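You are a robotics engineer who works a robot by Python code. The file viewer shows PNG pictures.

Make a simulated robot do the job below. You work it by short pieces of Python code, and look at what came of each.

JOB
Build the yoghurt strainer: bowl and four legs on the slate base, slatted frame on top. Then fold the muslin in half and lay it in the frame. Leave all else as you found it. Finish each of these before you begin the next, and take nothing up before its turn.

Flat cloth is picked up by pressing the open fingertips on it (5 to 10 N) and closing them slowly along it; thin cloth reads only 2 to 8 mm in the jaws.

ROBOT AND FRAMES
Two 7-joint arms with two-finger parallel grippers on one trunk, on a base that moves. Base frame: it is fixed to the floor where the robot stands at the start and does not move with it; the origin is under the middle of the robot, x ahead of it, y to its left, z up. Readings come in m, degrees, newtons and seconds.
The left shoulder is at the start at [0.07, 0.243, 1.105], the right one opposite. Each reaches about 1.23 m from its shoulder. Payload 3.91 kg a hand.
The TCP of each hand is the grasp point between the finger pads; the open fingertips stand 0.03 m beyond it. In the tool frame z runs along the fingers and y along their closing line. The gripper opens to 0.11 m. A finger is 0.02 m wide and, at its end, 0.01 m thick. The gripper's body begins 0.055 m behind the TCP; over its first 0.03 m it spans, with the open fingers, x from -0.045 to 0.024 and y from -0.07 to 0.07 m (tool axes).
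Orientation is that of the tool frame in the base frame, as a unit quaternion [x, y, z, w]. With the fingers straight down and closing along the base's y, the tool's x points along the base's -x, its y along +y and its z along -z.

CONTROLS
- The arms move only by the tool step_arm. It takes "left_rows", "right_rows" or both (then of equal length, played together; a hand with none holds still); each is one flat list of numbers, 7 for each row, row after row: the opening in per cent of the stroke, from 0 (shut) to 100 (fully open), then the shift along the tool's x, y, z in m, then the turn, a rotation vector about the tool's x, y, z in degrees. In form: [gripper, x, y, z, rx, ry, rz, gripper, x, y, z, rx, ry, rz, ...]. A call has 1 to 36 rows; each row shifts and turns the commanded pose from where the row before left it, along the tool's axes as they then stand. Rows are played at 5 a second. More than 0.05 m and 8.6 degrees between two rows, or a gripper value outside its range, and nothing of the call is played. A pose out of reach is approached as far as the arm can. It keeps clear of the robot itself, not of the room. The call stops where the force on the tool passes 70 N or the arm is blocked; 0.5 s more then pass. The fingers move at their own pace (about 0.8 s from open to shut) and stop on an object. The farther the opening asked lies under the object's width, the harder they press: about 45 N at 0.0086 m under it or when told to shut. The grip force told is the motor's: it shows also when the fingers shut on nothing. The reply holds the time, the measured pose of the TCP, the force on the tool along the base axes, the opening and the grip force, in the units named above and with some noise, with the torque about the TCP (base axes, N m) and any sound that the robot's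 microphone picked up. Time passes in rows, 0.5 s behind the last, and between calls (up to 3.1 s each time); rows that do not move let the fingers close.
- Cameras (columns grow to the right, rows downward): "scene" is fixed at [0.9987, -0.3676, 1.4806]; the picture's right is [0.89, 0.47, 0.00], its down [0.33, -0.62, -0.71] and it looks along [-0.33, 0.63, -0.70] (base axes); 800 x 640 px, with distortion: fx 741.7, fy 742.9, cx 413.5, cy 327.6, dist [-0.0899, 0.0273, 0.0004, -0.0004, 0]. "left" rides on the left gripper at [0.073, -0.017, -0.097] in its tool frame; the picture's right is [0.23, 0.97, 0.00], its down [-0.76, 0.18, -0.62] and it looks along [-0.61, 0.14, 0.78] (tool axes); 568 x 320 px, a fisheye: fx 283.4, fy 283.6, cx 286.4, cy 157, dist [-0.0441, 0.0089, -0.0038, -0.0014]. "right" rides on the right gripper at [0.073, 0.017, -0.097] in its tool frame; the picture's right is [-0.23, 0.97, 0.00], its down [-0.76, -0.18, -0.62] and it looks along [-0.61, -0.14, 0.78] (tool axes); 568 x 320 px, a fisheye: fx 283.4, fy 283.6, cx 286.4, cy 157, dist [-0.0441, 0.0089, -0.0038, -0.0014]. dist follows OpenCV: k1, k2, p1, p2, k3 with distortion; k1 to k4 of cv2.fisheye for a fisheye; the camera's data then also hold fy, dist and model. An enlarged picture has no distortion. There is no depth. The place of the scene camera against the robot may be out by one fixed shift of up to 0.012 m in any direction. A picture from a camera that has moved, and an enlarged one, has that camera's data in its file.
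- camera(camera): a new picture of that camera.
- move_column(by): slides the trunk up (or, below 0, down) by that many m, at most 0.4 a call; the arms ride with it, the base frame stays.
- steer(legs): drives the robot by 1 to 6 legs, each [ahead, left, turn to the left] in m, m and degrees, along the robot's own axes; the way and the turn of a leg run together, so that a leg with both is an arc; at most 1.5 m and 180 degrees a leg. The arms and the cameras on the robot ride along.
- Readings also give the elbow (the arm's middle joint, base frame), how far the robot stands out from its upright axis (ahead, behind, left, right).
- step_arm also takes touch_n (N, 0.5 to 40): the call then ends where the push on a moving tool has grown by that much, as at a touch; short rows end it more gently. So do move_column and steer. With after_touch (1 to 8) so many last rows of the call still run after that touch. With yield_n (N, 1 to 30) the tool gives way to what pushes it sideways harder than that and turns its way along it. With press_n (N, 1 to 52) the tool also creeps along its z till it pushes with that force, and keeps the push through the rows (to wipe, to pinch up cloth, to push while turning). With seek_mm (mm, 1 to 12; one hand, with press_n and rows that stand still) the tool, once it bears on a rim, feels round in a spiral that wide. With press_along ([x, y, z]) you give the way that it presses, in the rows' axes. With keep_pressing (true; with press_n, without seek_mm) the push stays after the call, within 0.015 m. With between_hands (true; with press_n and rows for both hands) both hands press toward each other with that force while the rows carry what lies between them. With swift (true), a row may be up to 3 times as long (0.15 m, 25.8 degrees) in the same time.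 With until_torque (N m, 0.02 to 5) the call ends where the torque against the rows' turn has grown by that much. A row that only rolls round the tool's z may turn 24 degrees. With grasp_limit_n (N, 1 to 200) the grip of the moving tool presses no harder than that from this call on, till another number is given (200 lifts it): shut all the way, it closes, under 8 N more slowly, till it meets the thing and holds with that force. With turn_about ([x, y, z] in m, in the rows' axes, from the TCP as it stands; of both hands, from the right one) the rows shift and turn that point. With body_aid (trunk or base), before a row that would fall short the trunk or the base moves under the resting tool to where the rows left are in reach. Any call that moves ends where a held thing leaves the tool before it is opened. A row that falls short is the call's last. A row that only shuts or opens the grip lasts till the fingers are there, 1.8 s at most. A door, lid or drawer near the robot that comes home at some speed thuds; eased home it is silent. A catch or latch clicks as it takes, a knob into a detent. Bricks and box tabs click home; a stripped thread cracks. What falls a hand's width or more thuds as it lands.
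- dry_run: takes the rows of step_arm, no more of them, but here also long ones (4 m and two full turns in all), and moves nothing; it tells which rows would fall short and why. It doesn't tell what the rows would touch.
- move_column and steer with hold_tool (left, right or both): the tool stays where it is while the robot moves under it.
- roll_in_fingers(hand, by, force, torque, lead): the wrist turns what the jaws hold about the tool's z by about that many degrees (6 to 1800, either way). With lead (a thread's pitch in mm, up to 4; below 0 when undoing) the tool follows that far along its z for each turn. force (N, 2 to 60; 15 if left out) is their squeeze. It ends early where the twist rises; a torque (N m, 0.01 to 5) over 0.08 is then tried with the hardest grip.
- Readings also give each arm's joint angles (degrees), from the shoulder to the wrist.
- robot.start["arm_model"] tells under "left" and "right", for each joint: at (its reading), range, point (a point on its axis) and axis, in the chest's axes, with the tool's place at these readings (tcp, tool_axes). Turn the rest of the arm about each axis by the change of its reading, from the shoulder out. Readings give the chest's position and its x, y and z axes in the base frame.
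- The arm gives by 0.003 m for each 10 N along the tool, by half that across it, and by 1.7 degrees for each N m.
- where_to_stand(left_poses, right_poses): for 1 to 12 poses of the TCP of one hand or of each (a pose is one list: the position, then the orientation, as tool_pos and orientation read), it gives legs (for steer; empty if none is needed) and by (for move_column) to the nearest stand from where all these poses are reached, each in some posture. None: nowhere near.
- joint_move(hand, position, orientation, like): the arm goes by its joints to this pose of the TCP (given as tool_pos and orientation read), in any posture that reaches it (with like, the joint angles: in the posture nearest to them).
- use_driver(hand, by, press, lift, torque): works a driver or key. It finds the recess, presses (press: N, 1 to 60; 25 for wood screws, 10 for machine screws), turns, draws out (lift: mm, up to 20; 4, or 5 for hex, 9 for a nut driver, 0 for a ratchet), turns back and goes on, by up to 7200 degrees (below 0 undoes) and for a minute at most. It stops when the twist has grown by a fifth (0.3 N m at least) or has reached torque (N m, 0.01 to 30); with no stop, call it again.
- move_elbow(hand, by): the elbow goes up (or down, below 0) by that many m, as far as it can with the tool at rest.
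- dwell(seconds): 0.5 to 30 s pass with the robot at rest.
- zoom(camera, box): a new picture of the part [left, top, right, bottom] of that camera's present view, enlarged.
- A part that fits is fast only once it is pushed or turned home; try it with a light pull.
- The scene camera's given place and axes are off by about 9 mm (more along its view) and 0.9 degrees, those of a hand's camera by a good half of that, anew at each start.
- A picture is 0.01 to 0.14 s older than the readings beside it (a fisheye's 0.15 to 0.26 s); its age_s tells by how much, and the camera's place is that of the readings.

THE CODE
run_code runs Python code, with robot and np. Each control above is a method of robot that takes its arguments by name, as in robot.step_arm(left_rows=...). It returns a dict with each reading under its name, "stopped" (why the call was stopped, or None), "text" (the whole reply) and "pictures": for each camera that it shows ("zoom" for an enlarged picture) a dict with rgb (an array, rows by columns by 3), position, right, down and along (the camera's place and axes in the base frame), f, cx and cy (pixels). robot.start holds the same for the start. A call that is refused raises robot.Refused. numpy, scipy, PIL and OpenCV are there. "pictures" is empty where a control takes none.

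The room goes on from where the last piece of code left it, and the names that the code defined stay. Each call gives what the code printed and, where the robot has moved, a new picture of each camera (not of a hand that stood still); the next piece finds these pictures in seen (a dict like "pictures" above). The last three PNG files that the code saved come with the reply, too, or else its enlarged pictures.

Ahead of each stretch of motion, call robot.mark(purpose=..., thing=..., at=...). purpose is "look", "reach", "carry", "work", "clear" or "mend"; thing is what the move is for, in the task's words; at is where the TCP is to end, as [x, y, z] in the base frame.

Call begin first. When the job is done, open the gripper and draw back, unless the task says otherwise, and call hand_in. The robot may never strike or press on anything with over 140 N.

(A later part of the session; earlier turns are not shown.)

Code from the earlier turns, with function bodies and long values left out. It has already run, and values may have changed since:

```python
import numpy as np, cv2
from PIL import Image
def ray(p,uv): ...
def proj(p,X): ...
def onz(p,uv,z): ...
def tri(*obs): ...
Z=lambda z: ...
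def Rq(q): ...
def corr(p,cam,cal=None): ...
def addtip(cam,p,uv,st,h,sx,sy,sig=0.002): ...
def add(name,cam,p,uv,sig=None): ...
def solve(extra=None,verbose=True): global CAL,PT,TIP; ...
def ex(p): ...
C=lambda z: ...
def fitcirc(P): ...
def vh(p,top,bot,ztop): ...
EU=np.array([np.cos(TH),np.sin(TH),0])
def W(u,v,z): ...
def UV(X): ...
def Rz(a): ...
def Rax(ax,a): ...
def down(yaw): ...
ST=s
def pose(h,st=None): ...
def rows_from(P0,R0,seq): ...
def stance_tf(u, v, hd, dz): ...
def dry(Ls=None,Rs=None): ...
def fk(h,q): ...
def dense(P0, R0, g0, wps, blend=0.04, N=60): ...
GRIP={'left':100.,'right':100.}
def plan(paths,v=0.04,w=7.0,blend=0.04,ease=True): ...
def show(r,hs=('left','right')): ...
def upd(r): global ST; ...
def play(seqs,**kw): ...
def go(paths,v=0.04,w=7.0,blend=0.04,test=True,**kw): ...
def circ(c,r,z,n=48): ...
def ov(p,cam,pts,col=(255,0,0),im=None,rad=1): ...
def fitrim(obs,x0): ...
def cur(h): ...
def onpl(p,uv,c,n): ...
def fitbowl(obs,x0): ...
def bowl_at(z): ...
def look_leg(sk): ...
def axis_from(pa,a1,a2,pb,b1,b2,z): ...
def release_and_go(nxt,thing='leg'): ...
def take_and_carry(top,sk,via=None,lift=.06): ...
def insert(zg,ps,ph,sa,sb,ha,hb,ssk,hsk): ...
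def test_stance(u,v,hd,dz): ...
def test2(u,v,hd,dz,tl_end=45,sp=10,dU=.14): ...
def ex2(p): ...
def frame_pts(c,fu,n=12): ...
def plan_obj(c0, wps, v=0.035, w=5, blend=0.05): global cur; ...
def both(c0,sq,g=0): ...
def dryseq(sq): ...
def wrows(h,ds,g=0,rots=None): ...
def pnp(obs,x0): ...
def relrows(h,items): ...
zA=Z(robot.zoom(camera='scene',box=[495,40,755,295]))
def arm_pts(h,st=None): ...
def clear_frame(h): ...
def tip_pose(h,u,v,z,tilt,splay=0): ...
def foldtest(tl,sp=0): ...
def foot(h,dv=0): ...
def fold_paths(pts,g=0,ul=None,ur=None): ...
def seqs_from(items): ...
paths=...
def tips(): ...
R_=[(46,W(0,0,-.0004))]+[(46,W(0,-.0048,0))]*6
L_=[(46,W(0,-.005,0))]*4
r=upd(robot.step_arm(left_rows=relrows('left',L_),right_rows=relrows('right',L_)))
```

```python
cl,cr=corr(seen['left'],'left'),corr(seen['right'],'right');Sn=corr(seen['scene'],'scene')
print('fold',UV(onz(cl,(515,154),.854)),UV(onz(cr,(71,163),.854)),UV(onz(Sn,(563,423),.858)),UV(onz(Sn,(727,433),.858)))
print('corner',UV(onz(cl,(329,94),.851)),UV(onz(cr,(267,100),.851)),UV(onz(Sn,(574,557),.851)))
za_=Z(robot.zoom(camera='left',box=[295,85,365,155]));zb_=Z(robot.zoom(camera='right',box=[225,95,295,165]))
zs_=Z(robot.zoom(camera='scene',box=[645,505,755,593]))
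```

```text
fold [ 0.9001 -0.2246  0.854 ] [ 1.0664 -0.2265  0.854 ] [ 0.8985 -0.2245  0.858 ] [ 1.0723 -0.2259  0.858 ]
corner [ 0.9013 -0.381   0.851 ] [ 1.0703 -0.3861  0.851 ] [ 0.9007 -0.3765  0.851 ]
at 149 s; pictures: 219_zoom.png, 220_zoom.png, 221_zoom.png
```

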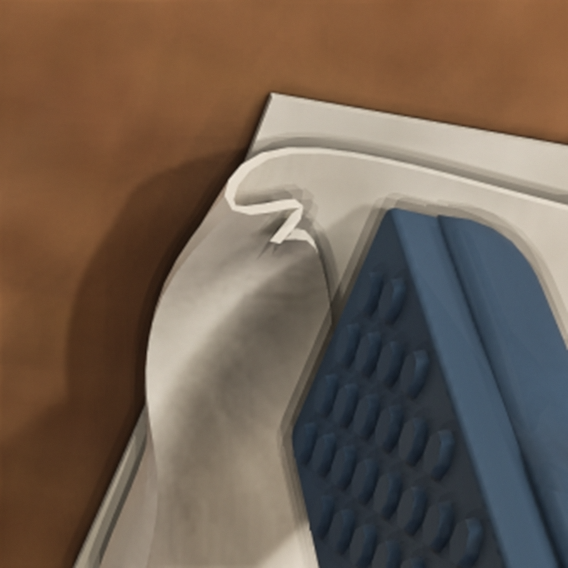

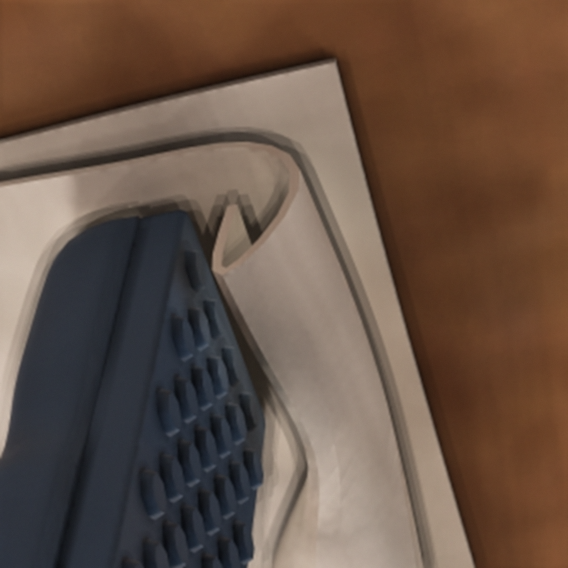

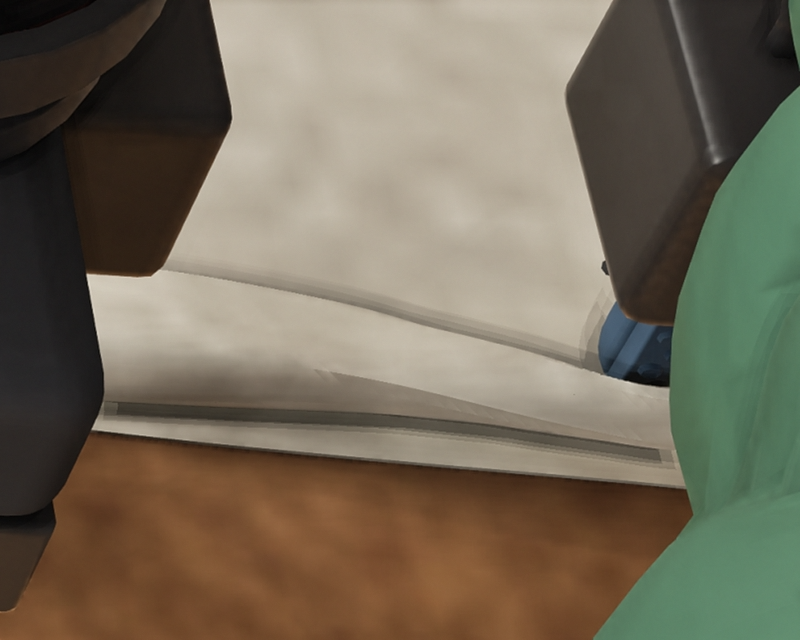

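```python
robot.mark(purpose='mend',thing='muslin',at=W(.918,-.316,.885).tolist())
tl=-1.3
print('check: +v finger lower?',[UV(tip_pose('left',.918,-.316,.857,tl)[1]@np.array([0,sy*.03,0]))[1:] for sy in(-1,1)])
paths={'left':[(*tip_pose('left',.916,-.392,.876,0),46),(*tip_pose('left',.918,-.322,.876,tl),46),(*tip_pose('left',.918,-.315,.858,tl),46)],
       'right':[(*tip_pose('right',1.056,-.395,.876,0),46),(*tip_pose('right',1.054,-.324,.876,tl),46),(*tip_pose('right',1.053,-.317,.858,tl),46)]}
GRIP['left']=GRIP['right']=46
r=go(paths,v=.02,w=5,blend=.012);tips()
zl_=Z(robot.zoom(camera='left',box=[150,30,330,210]));zr_=Z(robot.zoom(camera='right',box=[260,30,440,210]))
```

```text
check: +v finger lower? [array([-0.03  ,  0.0007]), array([ 0.03  , -0.0007])]
t 151.3 stopped None
left [0.9672 0.066  0.8886] uv [ 0.9172 -0.314   0.8886] z-axis [ 0.0102 -0.0204 -0.9997] yaw 22.8 F [0.0, 1.1, -0.6] M [0.02, 0.03, 0.03] w 0.0507 g 0.1 q [66.1, 2.9, -103.3, 81.4, 67.4, -71.7, 69.4] elb [0.6042, 0.3865, 1.2412]
right [1.0931 0.1188 0.8873] uv [ 1.0537 -0.3141  0.8873] z-axis [ 0.0079 -0.0188 -0.9998] yaw -157.2 F [0.2, -0.9, 0.6] M [0.04, 0.05, -0.03] w 0.0502 g 0.0 q [67.2, 43.5, -98.9, 87.7, -108.1, 66.2, 65.1] elb [1.0261, -0.3285, 1.3056]
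  > left joints allow a turn about the tool's z of: [240.0, -130.0]
  > right joints allow a turn about the tool's z of: [110.0, -230.0]
left pad edges [array([ 0.9173, -0.34  ,  0.8592]), array([ 0.9172, -0.2893,  0.858 ])]
right pad edges [array([ 1.0537, -0.2896,  0.8568]), array([ 1.0537, -0.3398,  0.8578])]
at 151 s; pictures: scene, right, left, 224_zoom.png, 225_zoom.png
```

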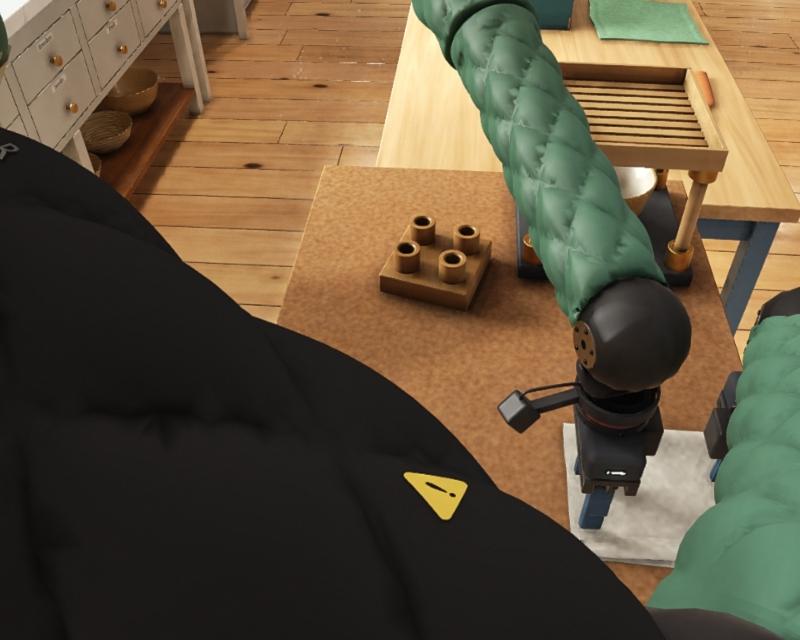

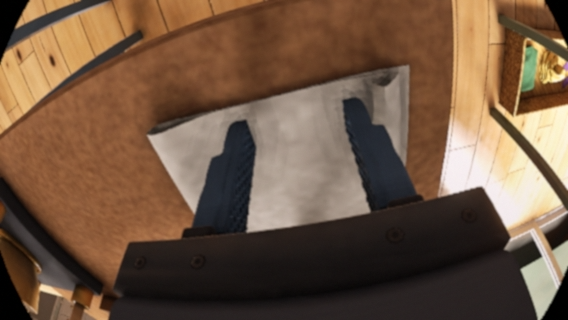

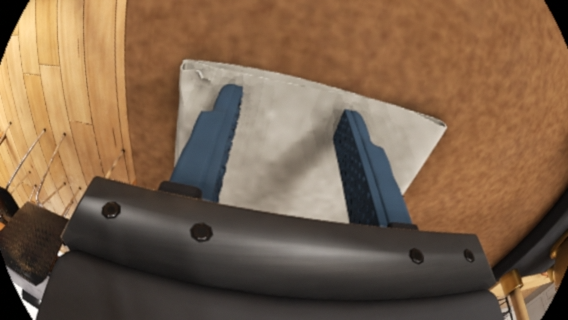

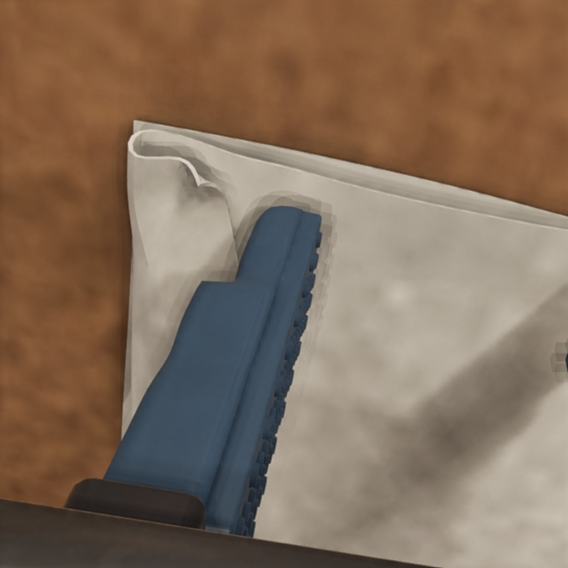

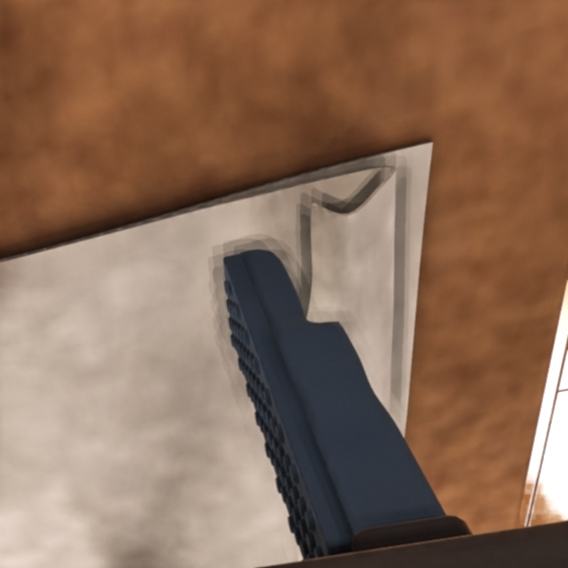

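```python
robot.mark(purpose='mend',thing='muslin',at=W(.918,-.32,.883).tolist())
def spread(dz): return [(46,W(0,0,-dz/2))]*2+[(46,W(0,0,0))]*3+[(g,W(0,-.0006,0)) for g in(50,54,58,62,66,70,74,78)]
r=upd(robot.step_arm(left_rows=relrows('left',spread(.004)),right_rows=relrows('right',spread(.003)),press_n=2.5));show(r);tips()
zl_=Z(robot.zoom(camera='left',box=[100,30,280,210]));zr_=Z(robot.zoom(camera='right',box=[300,30,480,210]))
Sn=corr(seen['scene'],'scene')
```

```text
t 154.3 stopped None
left [0.9683 0.0619 0.8823] uv [ 0.9166 -0.3182  0.8823] z-axis [ 0.0059 -0.0192 -0.9998] yaw 23.0 F [1.3, -0.3, 2.6] M [0.12, 0.02, -0.04] w 0.0856 g 0.0 q [65.6, 2.4, -103.2, 80.4, 67.2, -71.7, 69.1] elb [0.602, 0.3797, 1.2404]
right [1.0946 0.1153 0.8826] uv [ 1.0538 -0.3179  0.8826] z-axis [ 0.0047 -0.0133 -0.9999] yaw -157.2 F [0.2, 0.3, 2.1] M [0.12, 0.03, 0.01] w 0.0862 g 0.0 q [66.8, 43.6, -98.7, 87.4, -108.1, 65.7, 64.5] elb [1.0233, -0.3289, 1.3008]
  > left joints allow a turn about the tool's z of: [240.0, -130.0]
  > right joints allow a turn about the tool's z of: [110.0, -230.0]
left pad edges [array([ 0.9167, -0.3616,  0.8532]), array([ 0.9165, -0.276 ,  0.8515])]
right pad edges [array([ 1.0537, -0.2752,  0.852 ]), array([ 1.0538, -0.3614,  0.8532])]
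at 154 s; pictures: scene, right, left, 228_zoom.png, 229_zoom.png
```

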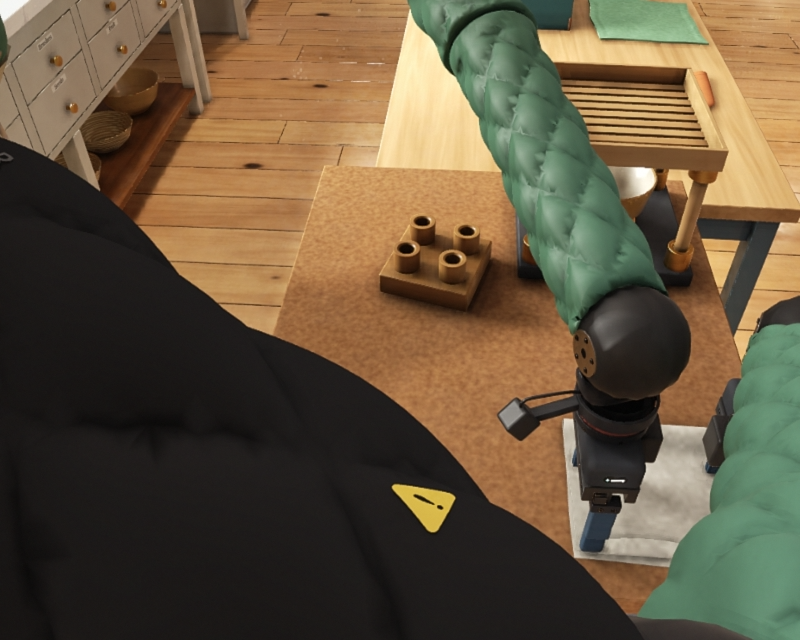

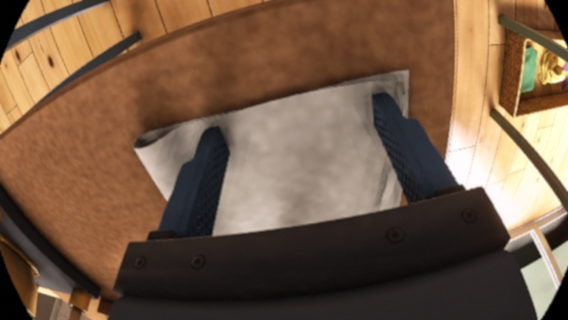

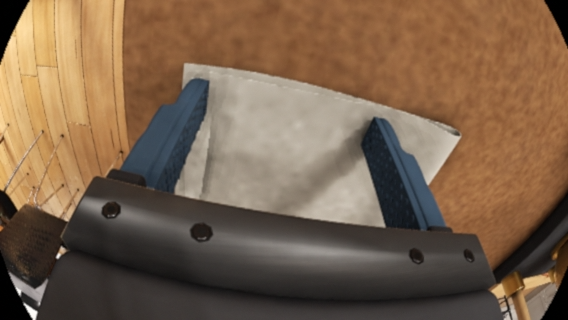

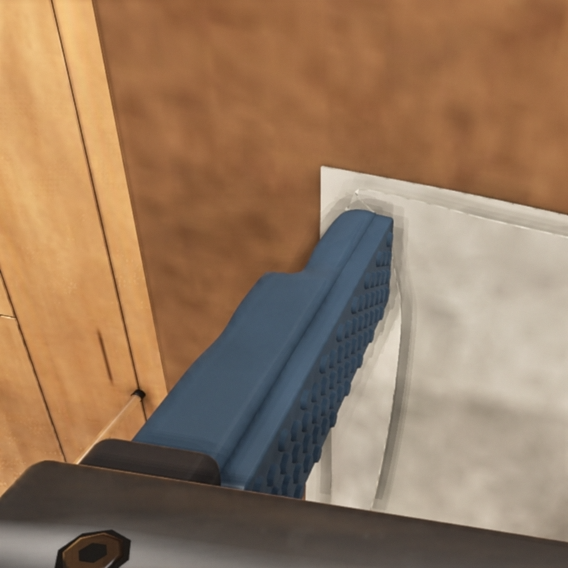

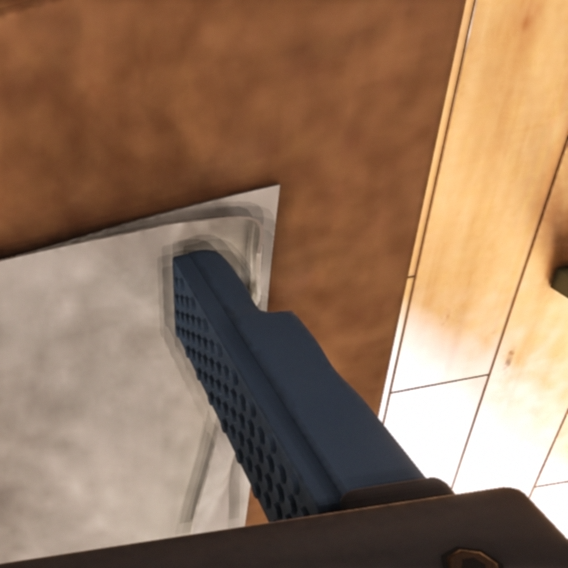

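```python
it=[(g,W(0,-.0005,0)) for g in(82,86,90,94,97,100,100)]
r=upd(robot.step_arm(left_rows=relrows('left',it),right_rows=relrows('right',it),press_n=2.5));show(r);tips();GRIP['left']=GRIP['right']=100
zl_=Z(robot.zoom(camera='left',box=[90,30,270,210]));zr_=Z(robot.zoom(camera='right',box=[320,30,500,210]))
```

```text
t 155.8 stopped None
left [0.9699 0.0596 0.8832] uv [ 0.9172 -0.3209  0.8832] z-axis [ 0.0071 -0.0149 -0.9999] yaw 22.8 F [-0.7, 0.2, 2.8] M [0.19, 0.11, 0.0] w 0.1096 g 0.7 q [65.5, 2.0, -103.3, 80.2, 67.0, -72.1, 69.3] elb [0.6052, 0.3765, 1.2403]
right [1.0954 0.1129 0.8824] uv [ 1.0536 -0.3204  0.8824] z-axis [ 0.0028 -0.0137 -0.9999] yaw -157.2 F [0.0, 0.0, 2.9] M [0.14, 0.06, 0.04] w 0.11 g 0.4 q [66.7, 44.0, -98.7, 87.6, -108.1, 65.7, 64.3] elb [1.025, -0.3333, 1.3033]
  > left joints allow a turn about the tool's z of: [240.0, -130.0]
  > right joints allow a turn about the tool's z of: [110.0, -230.0]
left pad edges [array([ 0.9173, -0.3762,  0.8541]), array([ 0.9172, -0.2666,  0.8523])]
right pad edges [array([ 1.0534, -0.2658,  0.8516]), array([ 1.0535, -0.3758,  0.8532])]
at 156 s; pictures: scene, right, left, 232_zoom.png, 233_zoom.png
```

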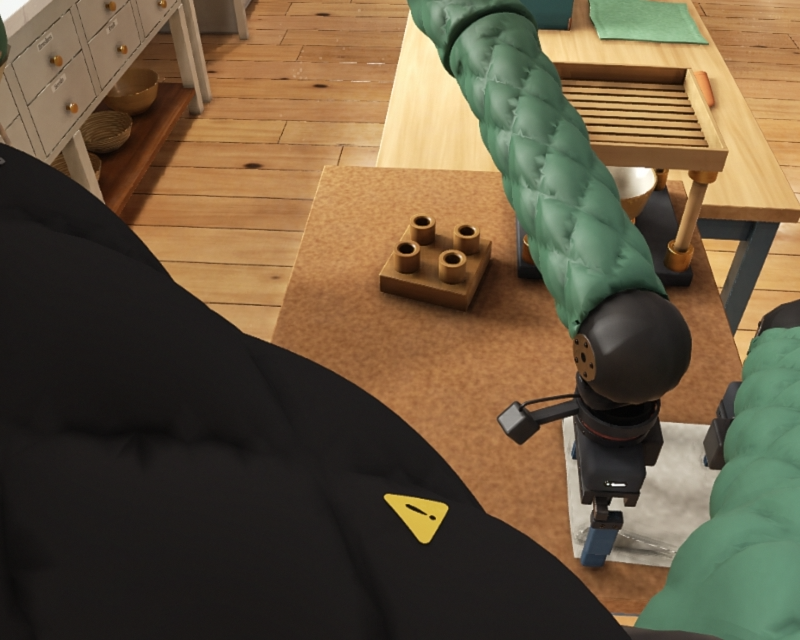

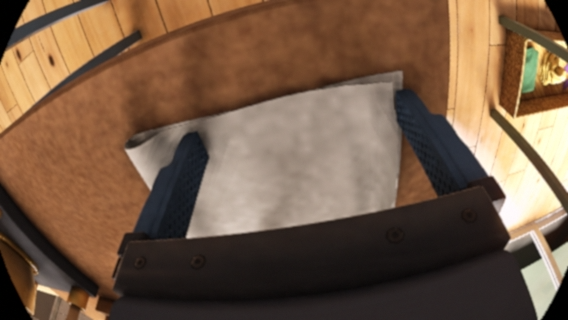

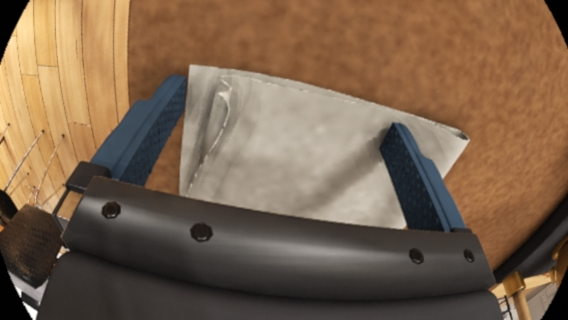

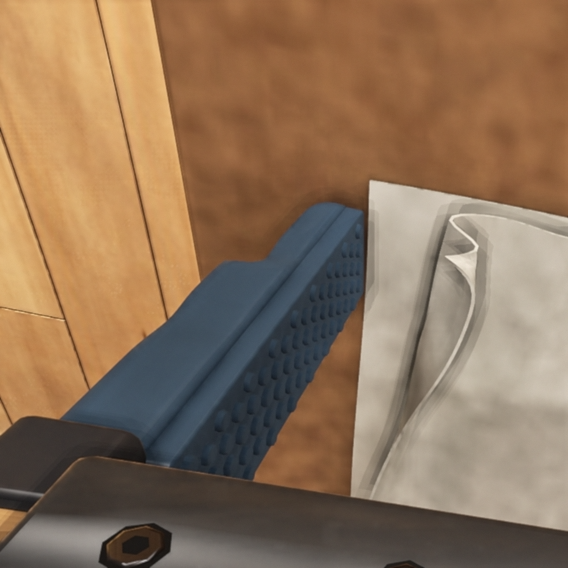

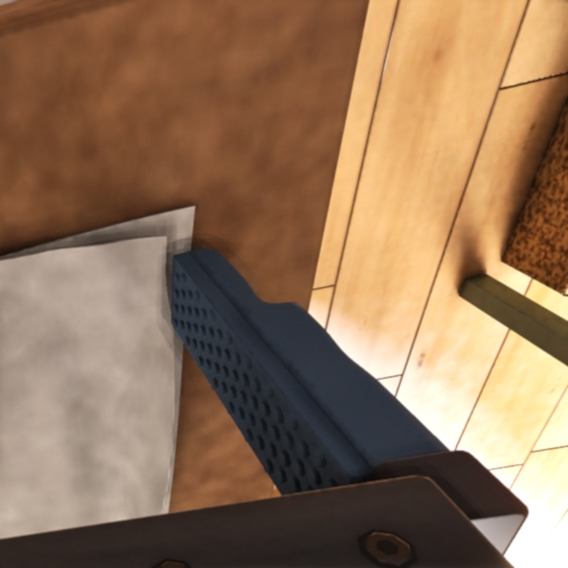

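```python
robot.mark(purpose='mend',thing='muslin',at=W(.915,-.32,.883).tolist())
tl=-.5
paths={'left':[(*tip_pose('left',.917,-.321,.877,tl),100),(*tip_pose('left',.915,-.299,.877,tl),64),(*tip_pose('left',.915,-.299,.855,tl),64)]}
r=go(paths,v=.015,w=5,blend=.008);tips()
za_=Z(robot.zoom(camera='left',box=[110,30,290,210]))
it=[(64,W(0,0,-.001))]*2+[(64,W(0,0,0))]*2+[(g,W(0,-.0022,0)) for g in(68,72,76,80,84,88,92,96,100)]+[(100,W(0,0,0))]
P,R=pose('left')
if abs(UV(P)[1]+.299)<.004:
    r=upd(robot.step_arm(left_rows=relrows('left',it),press_n=4));show(r);tips();GRIP['left']=100
    zl_=Z(robot.zoom(camera='left',box=[90,30,270,210]))
```

```text
t 157.9 stopped None
left [0.9595 0.0779 0.8846] uv [ 0.9147 -0.3     0.8846] z-axis [-0.0004 -0.0082 -1.    ] yaw 22.7 F [0.6, -0.4, -0.2] M [0.0, -0.02, 0.02] w 0.07 g 0.0 q [65.9, 4.0, -103.4, 81.8, 67.1, -72.4, 69.0] elb [0.5972, 0.3925, 1.2407]
  > left joints allow a turn about the tool's z of: [240.0, -140.0]
left pad edges [array([ 0.9146, -0.3352,  0.8549]), array([ 0.9146, -0.2652,  0.8543])]
right pad edges [array([ 1.0535, -0.2662,  0.8516]), array([ 1.0538, -0.3762,  0.8532])]
t 160.8 stopped None
left [0.9676 0.0615 0.8823] uv [ 0.9158 -0.3183  0.8823] z-axis [ 0.0004 -0.002  -1.    ] yaw 22.6 F [-1.1, 0.5, 3.7] M [0.2, 0.15, 0.02] w 0.1099 g 0.1 q [65.3, 2.1, -103.2, 80.3, 66.5, -72.8, 69.2] elb [0.6066, 0.3762, 1.2386]
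right [1.0957 0.1126 0.8824] uv [ 1.0537 -0.3208  0.8824] z-axis [ 0.0028 -0.0137 -0.9999] yaw -157.2 F [-0.8, -0.3, 2.3] M [0.16, 0.07, 0.01] w 0.11 g 0.1 q [66.7, 44.0, -98.7, 87.5, -108.1, 65.6, 64.2] elb [1.0212, -0.3359, 1.3011]
  > left joints allow a turn about the tool's z of: [240.0, -130.0]
left pad edges [array([ 0.9156, -0.3733,  0.8524]), array([ 0.916 , -0.2634,  0.8522])]
right pad edges [array([ 1.0536, -0.2662,  0.8516]), array([ 1.0537, -0.3762,  0.8532])]
at 161 s; pictures: scene, 237_zoom.png, 239_zoom.png
```

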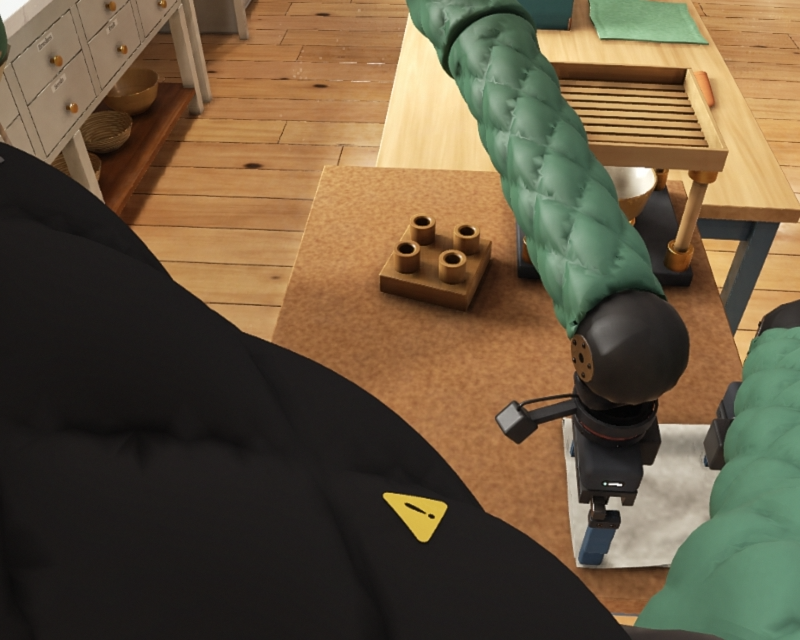

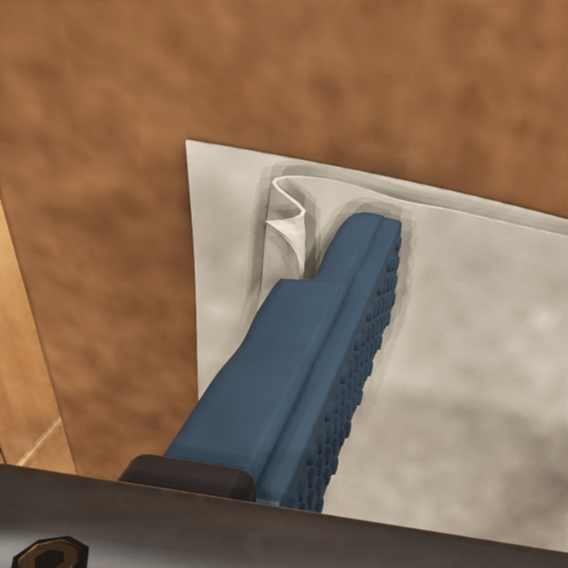

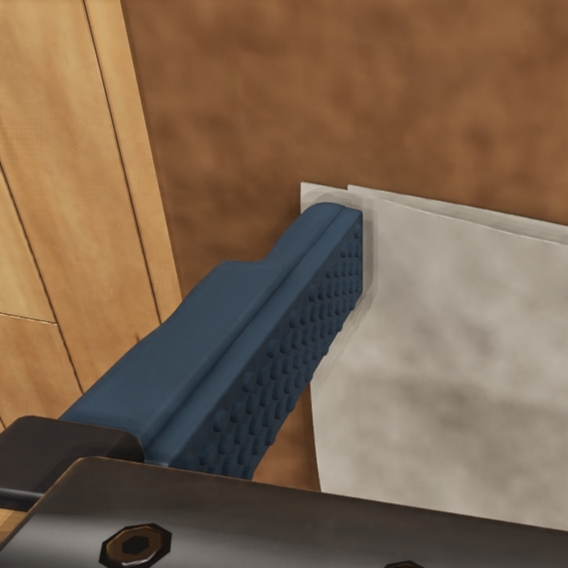

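```python
robot.mark(purpose='clear',thing='muslin',at=W(.918,-.25,.96).tolist())
paths={'left':[(*tip_pose('left',.916,-.318,.895,0),95),(*tip_pose('left',.918,-.25,.93,0),40)],
       'right':[(*tip_pose('right',1.054,-.32,.895,0),95),(*tip_pose('right',1.054,-.25,.93,0),40)]}
sq=plan(paths,v=.02,w=5,blend=.02)
for h in sq:
    P,R=cur(h);sq[h]=[(P+[0,0,.005],R,100)]+[(p+np.array([0,0,.005])*max(0,1-i/3),r_,100 if i<2 else g) for i,(p,r_,g) in enumerate(sq[h])]
print(dryseq(sq));r=play(sq);tips()
zl_=Z(robot.zoom(camera='left',box=[110,10,370,210]));zr_=Z(robot.zoom(camera='right',box=[210,10,470,210]))
```

```text
every row is in reach
t 163.1 stopped None
left [0.9439 0.1236 0.9568] uv [ 0.918  -0.2518  0.9568] z-axis [-0.0012 -0.0043 -1.    ] yaw 23.1 F [0.0, -0.2, -0.3] M [0.03, 0.02, 0.03] w 0.0438 g 0.1 q [70.0, 9.8, -100.4, 89.9, 69.3, -76.7, 69.4] elb [0.5727, 0.4446, 1.2832]
right [1.068  0.1771 0.9606] uv [ 1.0532 -0.2506  0.9606] z-axis [ 0.0051 -0.0051 -1.    ] yaw -157.2 F [-0.2, -0.3, 1.1] M [0.03, 0.02, -0.02] w 0.0444 g 0.0 q [71.0, 40.9, -96.6, 90.9, -106.1, 71.6, 68.9] elb [1.0329, -0.3003, 1.3277]
  > left joints allow a turn about the tool's z of: [240.0, -140.0]
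  > right joints allow a turn about the tool's z of: [110.0, -240.0]
left pad edges [array([ 0.9181, -0.2738,  0.9269]), array([ 0.9179, -0.23  ,  0.9267])]
right pad edges [array([ 1.0532, -0.2286,  0.9305]), array([ 1.0533, -0.273 ,  0.9307])]
at 163 s; pictures: scene, right, left, 243_zoom.png, 244_zoom.png
```

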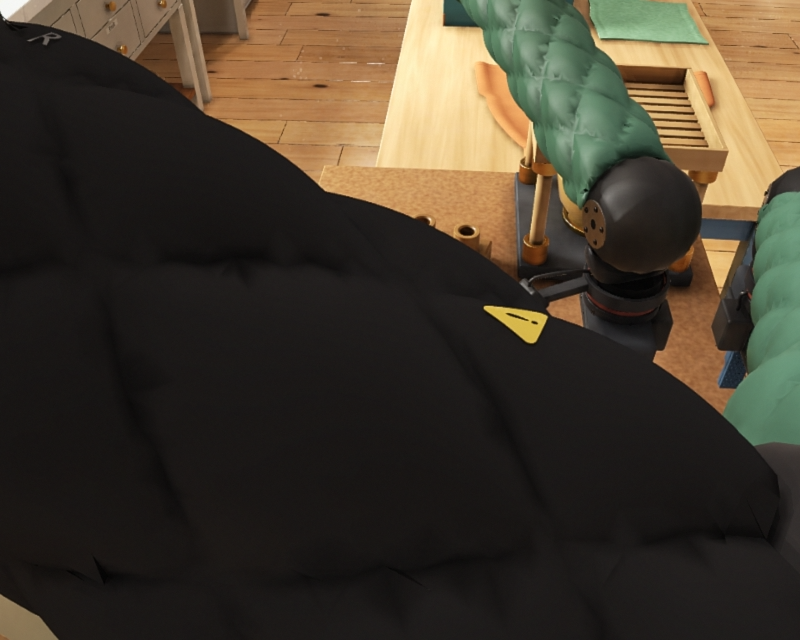

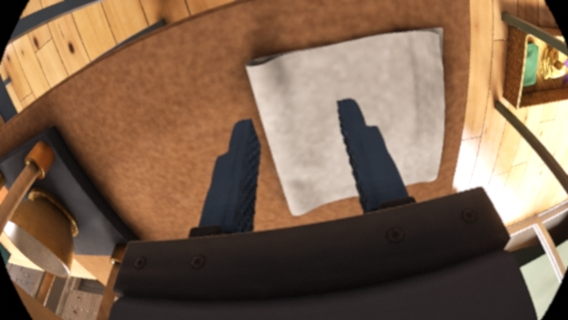

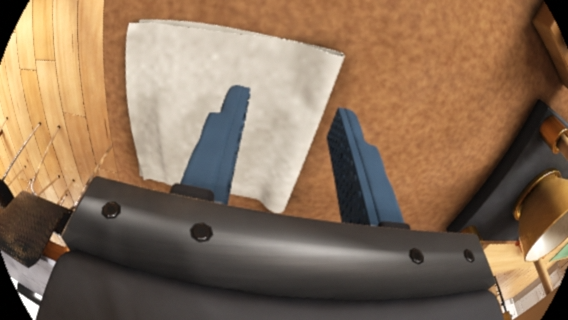

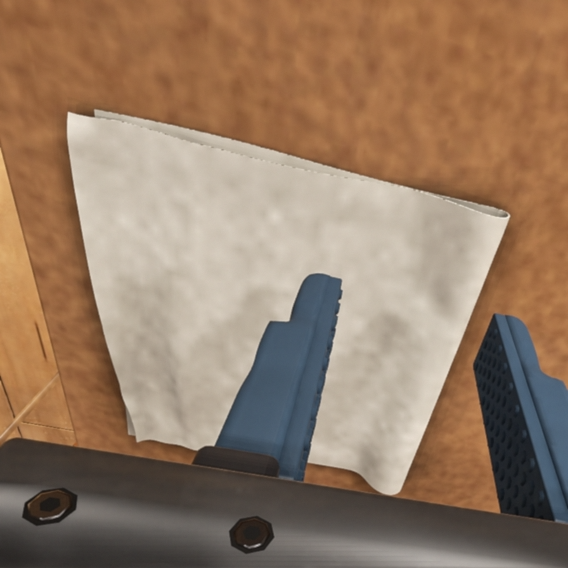

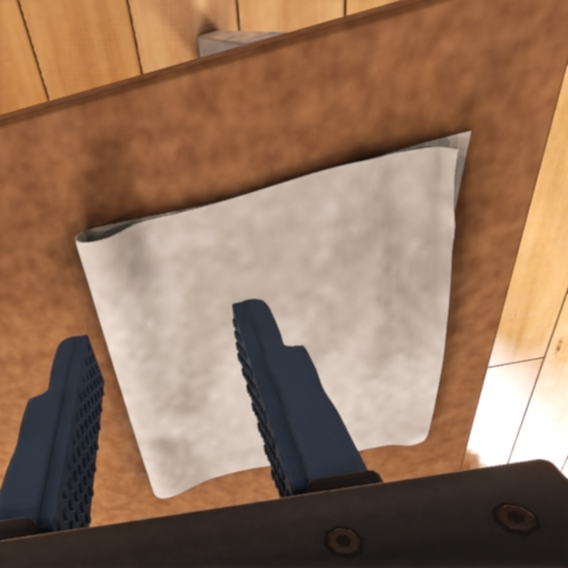

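```python
cl,cr=corr(zl_,'left'),corr(zr_,'right')
for n,p,u,z in[('L top corner',cl,(67,112),.853),('L low corner',cl,(95,109),.851),('L fold',cl,(510,215),.855),('R fold from left',cl,(401,487),.855),('R top corner',cr,(457,149),.853),('R low corner',cr,(471,130),.851),('R fold',cr,(75,238),.855),('L fold from right',cr,(156,492),.855)]:print(n,UV(onz(p,u,z)))
print(UV(tri((cl,(510,215)),(cr,(156,492)))[0]),UV(tri((cl,(401,487)),(cr,(75,238)))[0]))
cA=corr(zA,'scene')
print('frame top corners',[UV(onz(cA,u,1.0468)) for u in((160,62),(563,73),(654,282),(173,265))])
def laytest(tl,du=0,vend=.205,zt=1.24):
    pts=[(-.222,.851,0,0),(-.26,.95,0,0),(-.25,1.08,0,-.005),(-.12,zt,0,-.015),(.06,zt,0,-.02),(.07,1.18,0,-.02),(.13,1.11,tl/2,-.02),(vend,1.04,tl,-.02),(vend+.02,1.1,tl,-.02)]
    return dry([(*tip_pose('left',.918+d,v,z,t),0) for v,z,t,d in pts],[(*tip_pose('right',1.054+d,v,z,t),0) for v,z,t,d in pts])
for tl in(0,-20,-35,-50):print(tl,laytest(tl))
```

```text
L top corner [ 0.9035 -0.3841  0.853 ]
L low corner [ 0.9006 -0.3752  0.851 ]
L fold [ 0.8987 -0.2157  0.855 ]
R fold from left [ 1.0724 -0.219   0.855 ]
R top corner [ 1.0678 -0.3745  0.853 ]
R low corner [ 1.073  -0.3799  0.851 ]
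R fold [ 1.0697 -0.2167  0.855 ]
L fold from right [ 0.8999 -0.2154  0.855 ]
[ 0.899  -0.2153  0.8542] [ 1.0704 -0.2183  0.857 ]
frame top corners [array([0.8602, 0.2384, 1.0468]), array([1.0766, 0.2411, 1.0468]), array([1.0761, 0.0252, 1.0468]), array([0.8588, 0.0236, 1.0468])]
0 every row is in reach
-20 every row is in reach
-35 right hand would fall short: row 8, 9 (row 8: joint 2 at its end (1 is at the shoulder); short by 0.033 m and 5.0 degrees; no clear posture reaches the last pose from here; it does with the base 0.071 m ahead and 0.071 to the left and the trunk moved by -0.15; with body_aid the robot looks for a place from which the rows are in reach)
-50 right hand would fall short: row 8, 9 (row 8: joint 2 at its end (1 is at the shoulder); short by 0.066 m and 14.0 degrees; no clear posture reaches the last pose from here; it does with the base 0.141 m ahead and 0.141 to the left; with body_aid the robot looks for a place from which the rows are in reach)
at 163 s; pictures: scene
```

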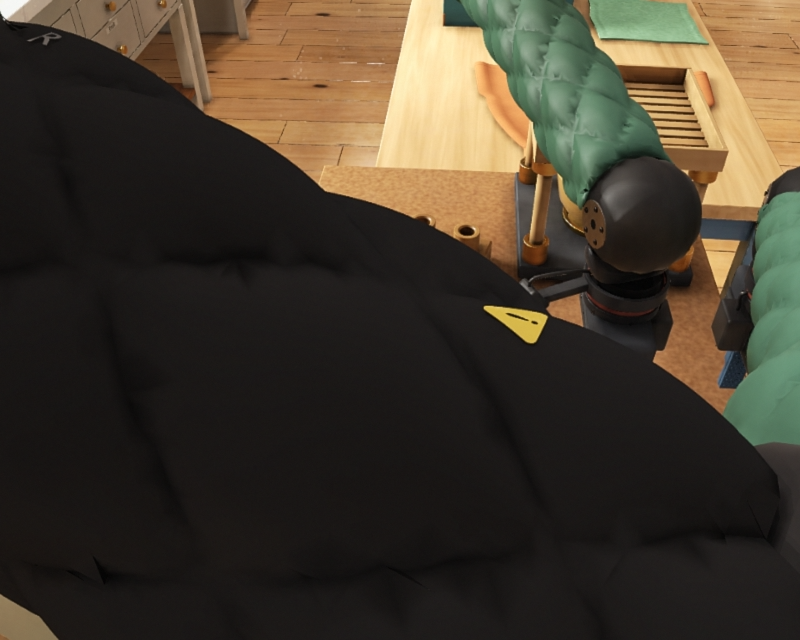

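```python
robot.mark(purpose='reach',thing='muslin',at=W(.916,-.22,.882).tolist())
tl=-1.0
paths={'left':[(*tip_pose('left',.916,-.2195,.885,tl),26),(*tip_pose('left',.916,-.219,.862,tl),25)],
       'right':[(*tip_pose('right',1.054,-.222,.885,tl),26),(*tip_pose('right',1.054,-.2215,.862,tl),25)]}
r=go(paths,v=.018,w=5,blend=.02);tips()
zl_=Z(robot.zoom(camera='left',box=[210,30,390,210]));zr_=Z(robot.zoom(camera='right',box=[200,30,380,210]))
Image.fromarray(np.hstack([ov(zl_,'left',[p+[0,0,.002] for p in foot('left')],rad=2),ov(zr_,'right',[p+[0,0,.002] for p in foot('right')],rad=2)])).save('a.png')
```

```text
t 165.0 stopped None
left [0.9286 0.1537 0.8955] uv [ 0.9156 -0.2182  0.8955] z-axis [ 0.0059 -0.009  -0.9999] yaw 22.5 F [0.6, 0.0, 0.1] M [0.0, 0.01, 0.01] w 0.0279 g 0.1 q [66.8, 11.8, -102.3, 87.3, 66.6, -72.1, 66.0] elb [0.5481, 0.4488, 1.2522]
right [1.0565 0.2043 0.8923] uv [ 1.0531 -0.2211  0.8923] z-axis [ 0.0083 -0.0106 -0.9999] yaw -157.2 F [0.4, 0.0, 0.0] M [0.0, 0.01, 0.01] w 0.0272 g 0.2 q [67.1, 35.8, -97.4, 84.2, -108.5, 68.4, 68.7] elb [1.0183, -0.2552, 1.2914]
  > left joints allow a turn about the tool's z of: [240.0, -150.0]
  > right joints allow a turn about the tool's z of: [110.0, -240.0]
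left pad edges [array([ 0.9156, -0.2324,  0.8656]), array([ 0.9157, -0.2045,  0.8654])]
right pad edges [array([ 1.0532, -0.2079,  0.8621]), array([ 1.0532, -0.2351,  0.8625])]
at 165 s; pictures: scene, right, left, a.png
```

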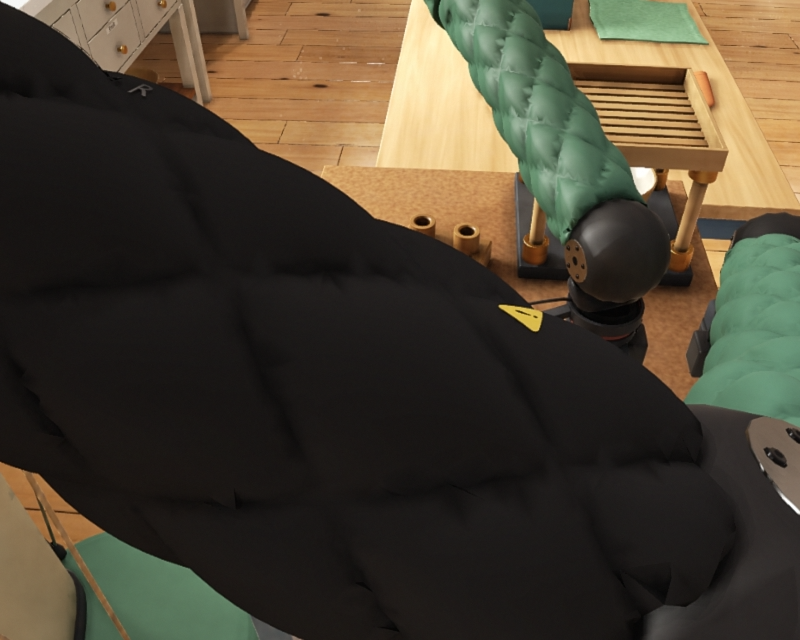

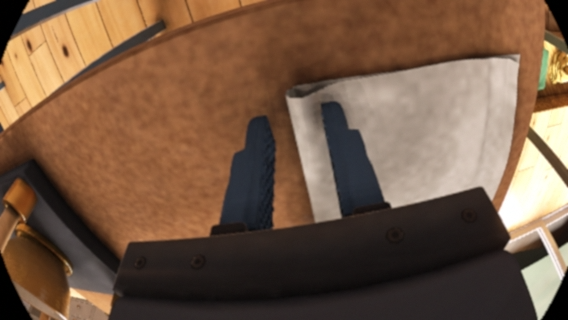

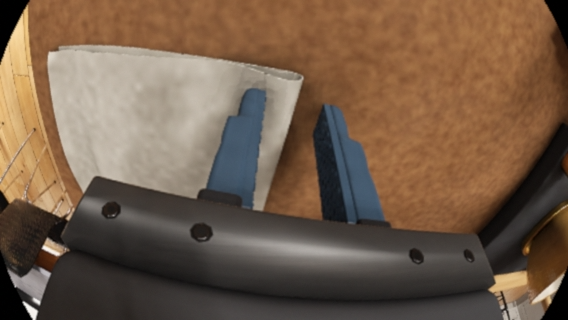

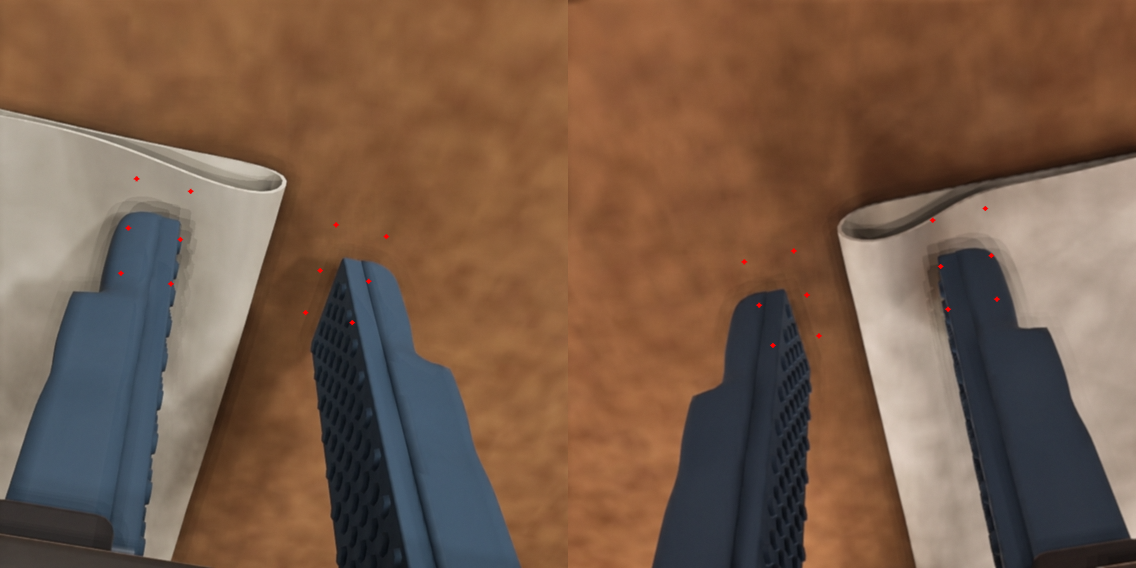

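```python
robot.mark(purpose='reach',thing='muslin',at=W(.916,-.231,.882).tolist())
def dn(h,dz):
    rows=relrows(h,[(25,W(0,-.0003,-dz*.5)),(25,W(0,-.0003,-dz*.5))]);R=pose(h)[1]
    rows[4:7]=list(map(float,R.T@(EU*-.6)));return rows
r=upd(robot.step_arm(left_rows=dn('left',.0115),right_rows=dn('right',.0085)));show(r);tips()
it=[(25,W(0,0,0))]*3+[(g,W(0,-.00155,0)) for g in(22,19,16,13,10,7,4,0)]+[(0,W(0,0,0))]*2
r=upd(robot.step_arm(left_rows=relrows('left',it),right_rows=relrows('right',it),press_n=5.5));show(r);tips();GRIP['left']=GRIP['right']=0
zl_=Z(robot.zoom(camera='left',box=[230,40,350,160]));zr_=Z(robot.zoom(camera='right',box=[235,50,355,170]))
```

```text
t 166.6 stopped None
left [0.9284 0.1536 0.8819] uv [ 0.9154 -0.2182  0.8819] z-axis [ 0.0117 -0.0181 -0.9998] yaw 22.5 F [0.3, 0.4, 0.5] M [-0.05, 0.02, 0.02] w 0.0279 g 0.0 q [65.8, 11.8, -102.4, 86.4, 66.1, -71.2, 65.5] elb [0.5469, 0.4452, 1.2455]
right [1.0575 0.2054 0.883 ] uv [ 1.0545 -0.2204  0.883 ] z-axis [ 0.0087 -0.0227 -0.9997] yaw -157.0 F [0.5, -0.2, -0.5] M [0.0, 0.01, 0.0] w 0.0272 g 0.2 q [66.8, 35.2, -97.6, 83.2, -108.8, 68.4, 68.6] elb [1.0163, -0.2543, 1.2819]
  > left joints allow a turn about the tool's z of: [240.0, -150.0]
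  > right joints allow a turn about the tool's z of: [110.0, -240.0]
left pad edges [array([ 0.9154, -0.2328,  0.8522]), array([ 0.9156, -0.2049,  0.8516])]
right pad edges [array([ 1.0544, -0.2076,  0.8527]), array([ 1.0545, -0.2348,  0.8533])]
t 169.5 stopped None
left [0.9329 0.1445 0.8822] uv [ 0.916  -0.2283  0.8822] z-axis [ 0.013  -0.0137 -0.9998] yaw 22.7 F [-0.8, 4.5, 7.0] M [0.1, 0.12, -0.03] w 0.0017 g 15.2 q [65.5, 10.7, -102.2, 85.6, 65.7, -71.5, 66.0] elb [0.554, 0.4389, 1.2399]
right [1.0616 0.1952 0.8811] uv [ 1.0543 -0.2314  0.8811] z-axis [ 0.0134 -0.0157 -0.9998] yaw -157.2 F [-2.1, 3.4, 4.9] M [0.12, 0.03, 0.02] w 0.0073 g 14.7 q [66.5, 36.2, -97.6, 83.6, -109.1, 67.9, 68.0] elb [1.0162, -0.2627, 1.2846]
  > left joints allow a turn about the tool's z of: [240.0, -140.0]
  > right joints allow a turn about the tool's z of: [110.0, -240.0]
left pad edges [array([ 0.9162, -0.2297,  0.8522]), array([ 0.9162, -0.228 ,  0.8522])]
right pad edges [array([ 1.0545, -0.2284,  0.851 ]), array([ 1.0545, -0.2357,  0.8512])]
at 170 s; pictures: scene, right, left, 258_zoom.png, 259_zoom.png
```

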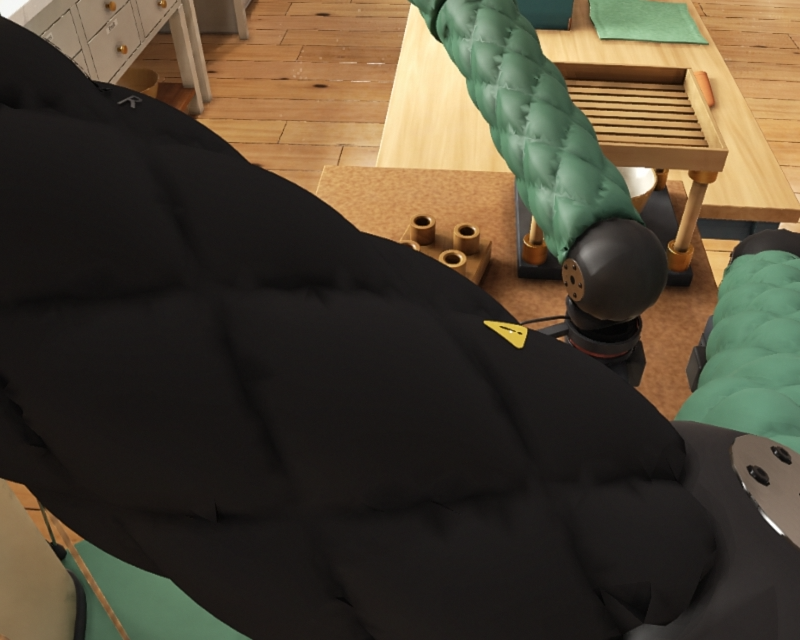

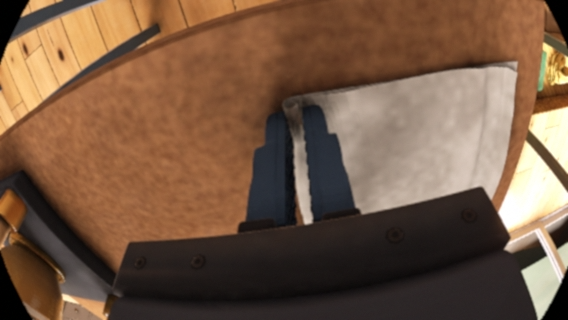

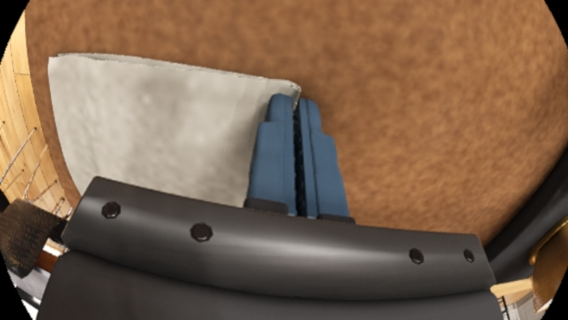

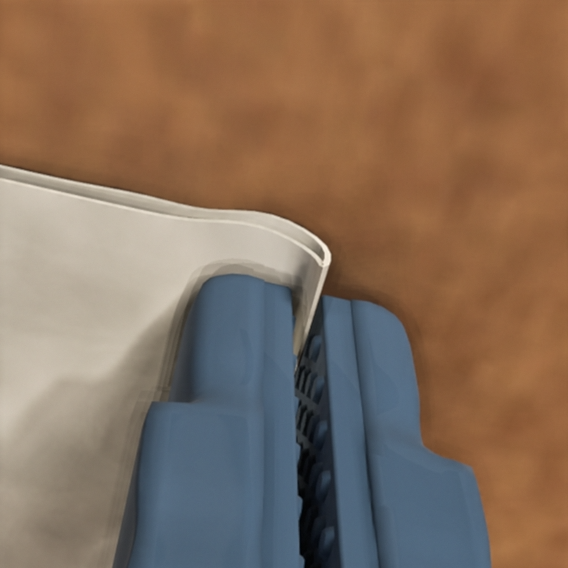

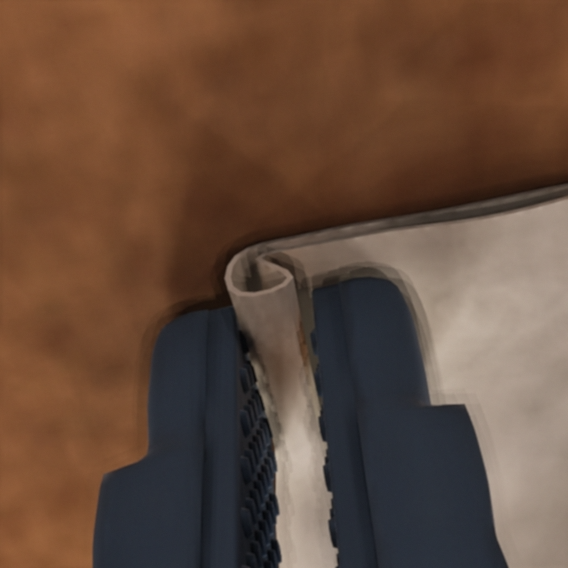

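```python
robot.mark(purpose='carry',thing='muslin',at=W(.9005,.19,1.062).tolist())
paths={'left':[(*tip_pose('left',.915,-.229,.90,0),0),(*tip_pose('left',.909,-.205,1.04,0),0),(*tip_pose('left',.9,-.07,1.165,0),0)],
       'right':[(*tip_pose('right',1.053,-.231,.90,0),0),(*tip_pose('right',1.046,-.206,1.04,0),0),(*tip_pose('right',1.037,-.07,1.165,0),0)]}
sq=plan(paths,v=.025,w=5,blend=.06)
for h in sq:
    P,R=cur(h);sq[h]=[(P+[0,0,.002],R,0)]*3+[(p+np.array([0,0,.002])*max(0,1-i/3),r_,g) for i,(p,r_,g) in enumerate(sq[h])]
tx=dryseq(sq);print(tx)
if 'every row' in tx:
    r=play(sq);tips()
    zl_=Z(robot.zoom(camera='left',box=[220,0,380,160]));zr_=Z(robot.zoom(camera='right',box=[210,0,370,160]))
```

```text
every row is in reach
t 174.7 stopped None
left [0.8585 0.2848 1.1941] uv [ 0.9018 -0.0701  1.1941] z-axis [-0.0059 -0.0012 -1.    ] yaw 22.7 F [-0.1, 0.0, -0.5] M [-0.01, 0.0, 0.03] w 0.0017 g 15.5 q [83.3, 29.7, -90.8, 108.6, 82.7, -88.1, 63.6] elb [0.4464, 0.5727, 1.4165]
right [0.9832 0.336  1.1933] uv [ 1.0366 -0.0713  1.1933] z-axis [-0.0035 -0.0028 -1.    ] yaw -157.3 F [-0.3, -0.6, -1.2] M [0.0, -0.01, -0.01] w 0.0072 g 14.4 q [83.2, 28.5, -89.0, 91.7, -96.3, 87.8, 78.6] elb [1.036, -0.1687, 1.4158]
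  > left joints allow a turn about the tool's z of: [230.0, -110.0]
  > right joints allow a turn about the tool's z of: [90.0, -250.0]
left pad edges [array([ 0.9016, -0.0709,  1.1641]), array([ 0.9016, -0.0692,  1.1641])]
right pad edges [array([ 1.0365, -0.0677,  1.1633]), array([ 1.0364, -0.0749,  1.1633])]
at 175 s; pictures: scene, right, left, 263_zoom.png, 264_zoom.png
```

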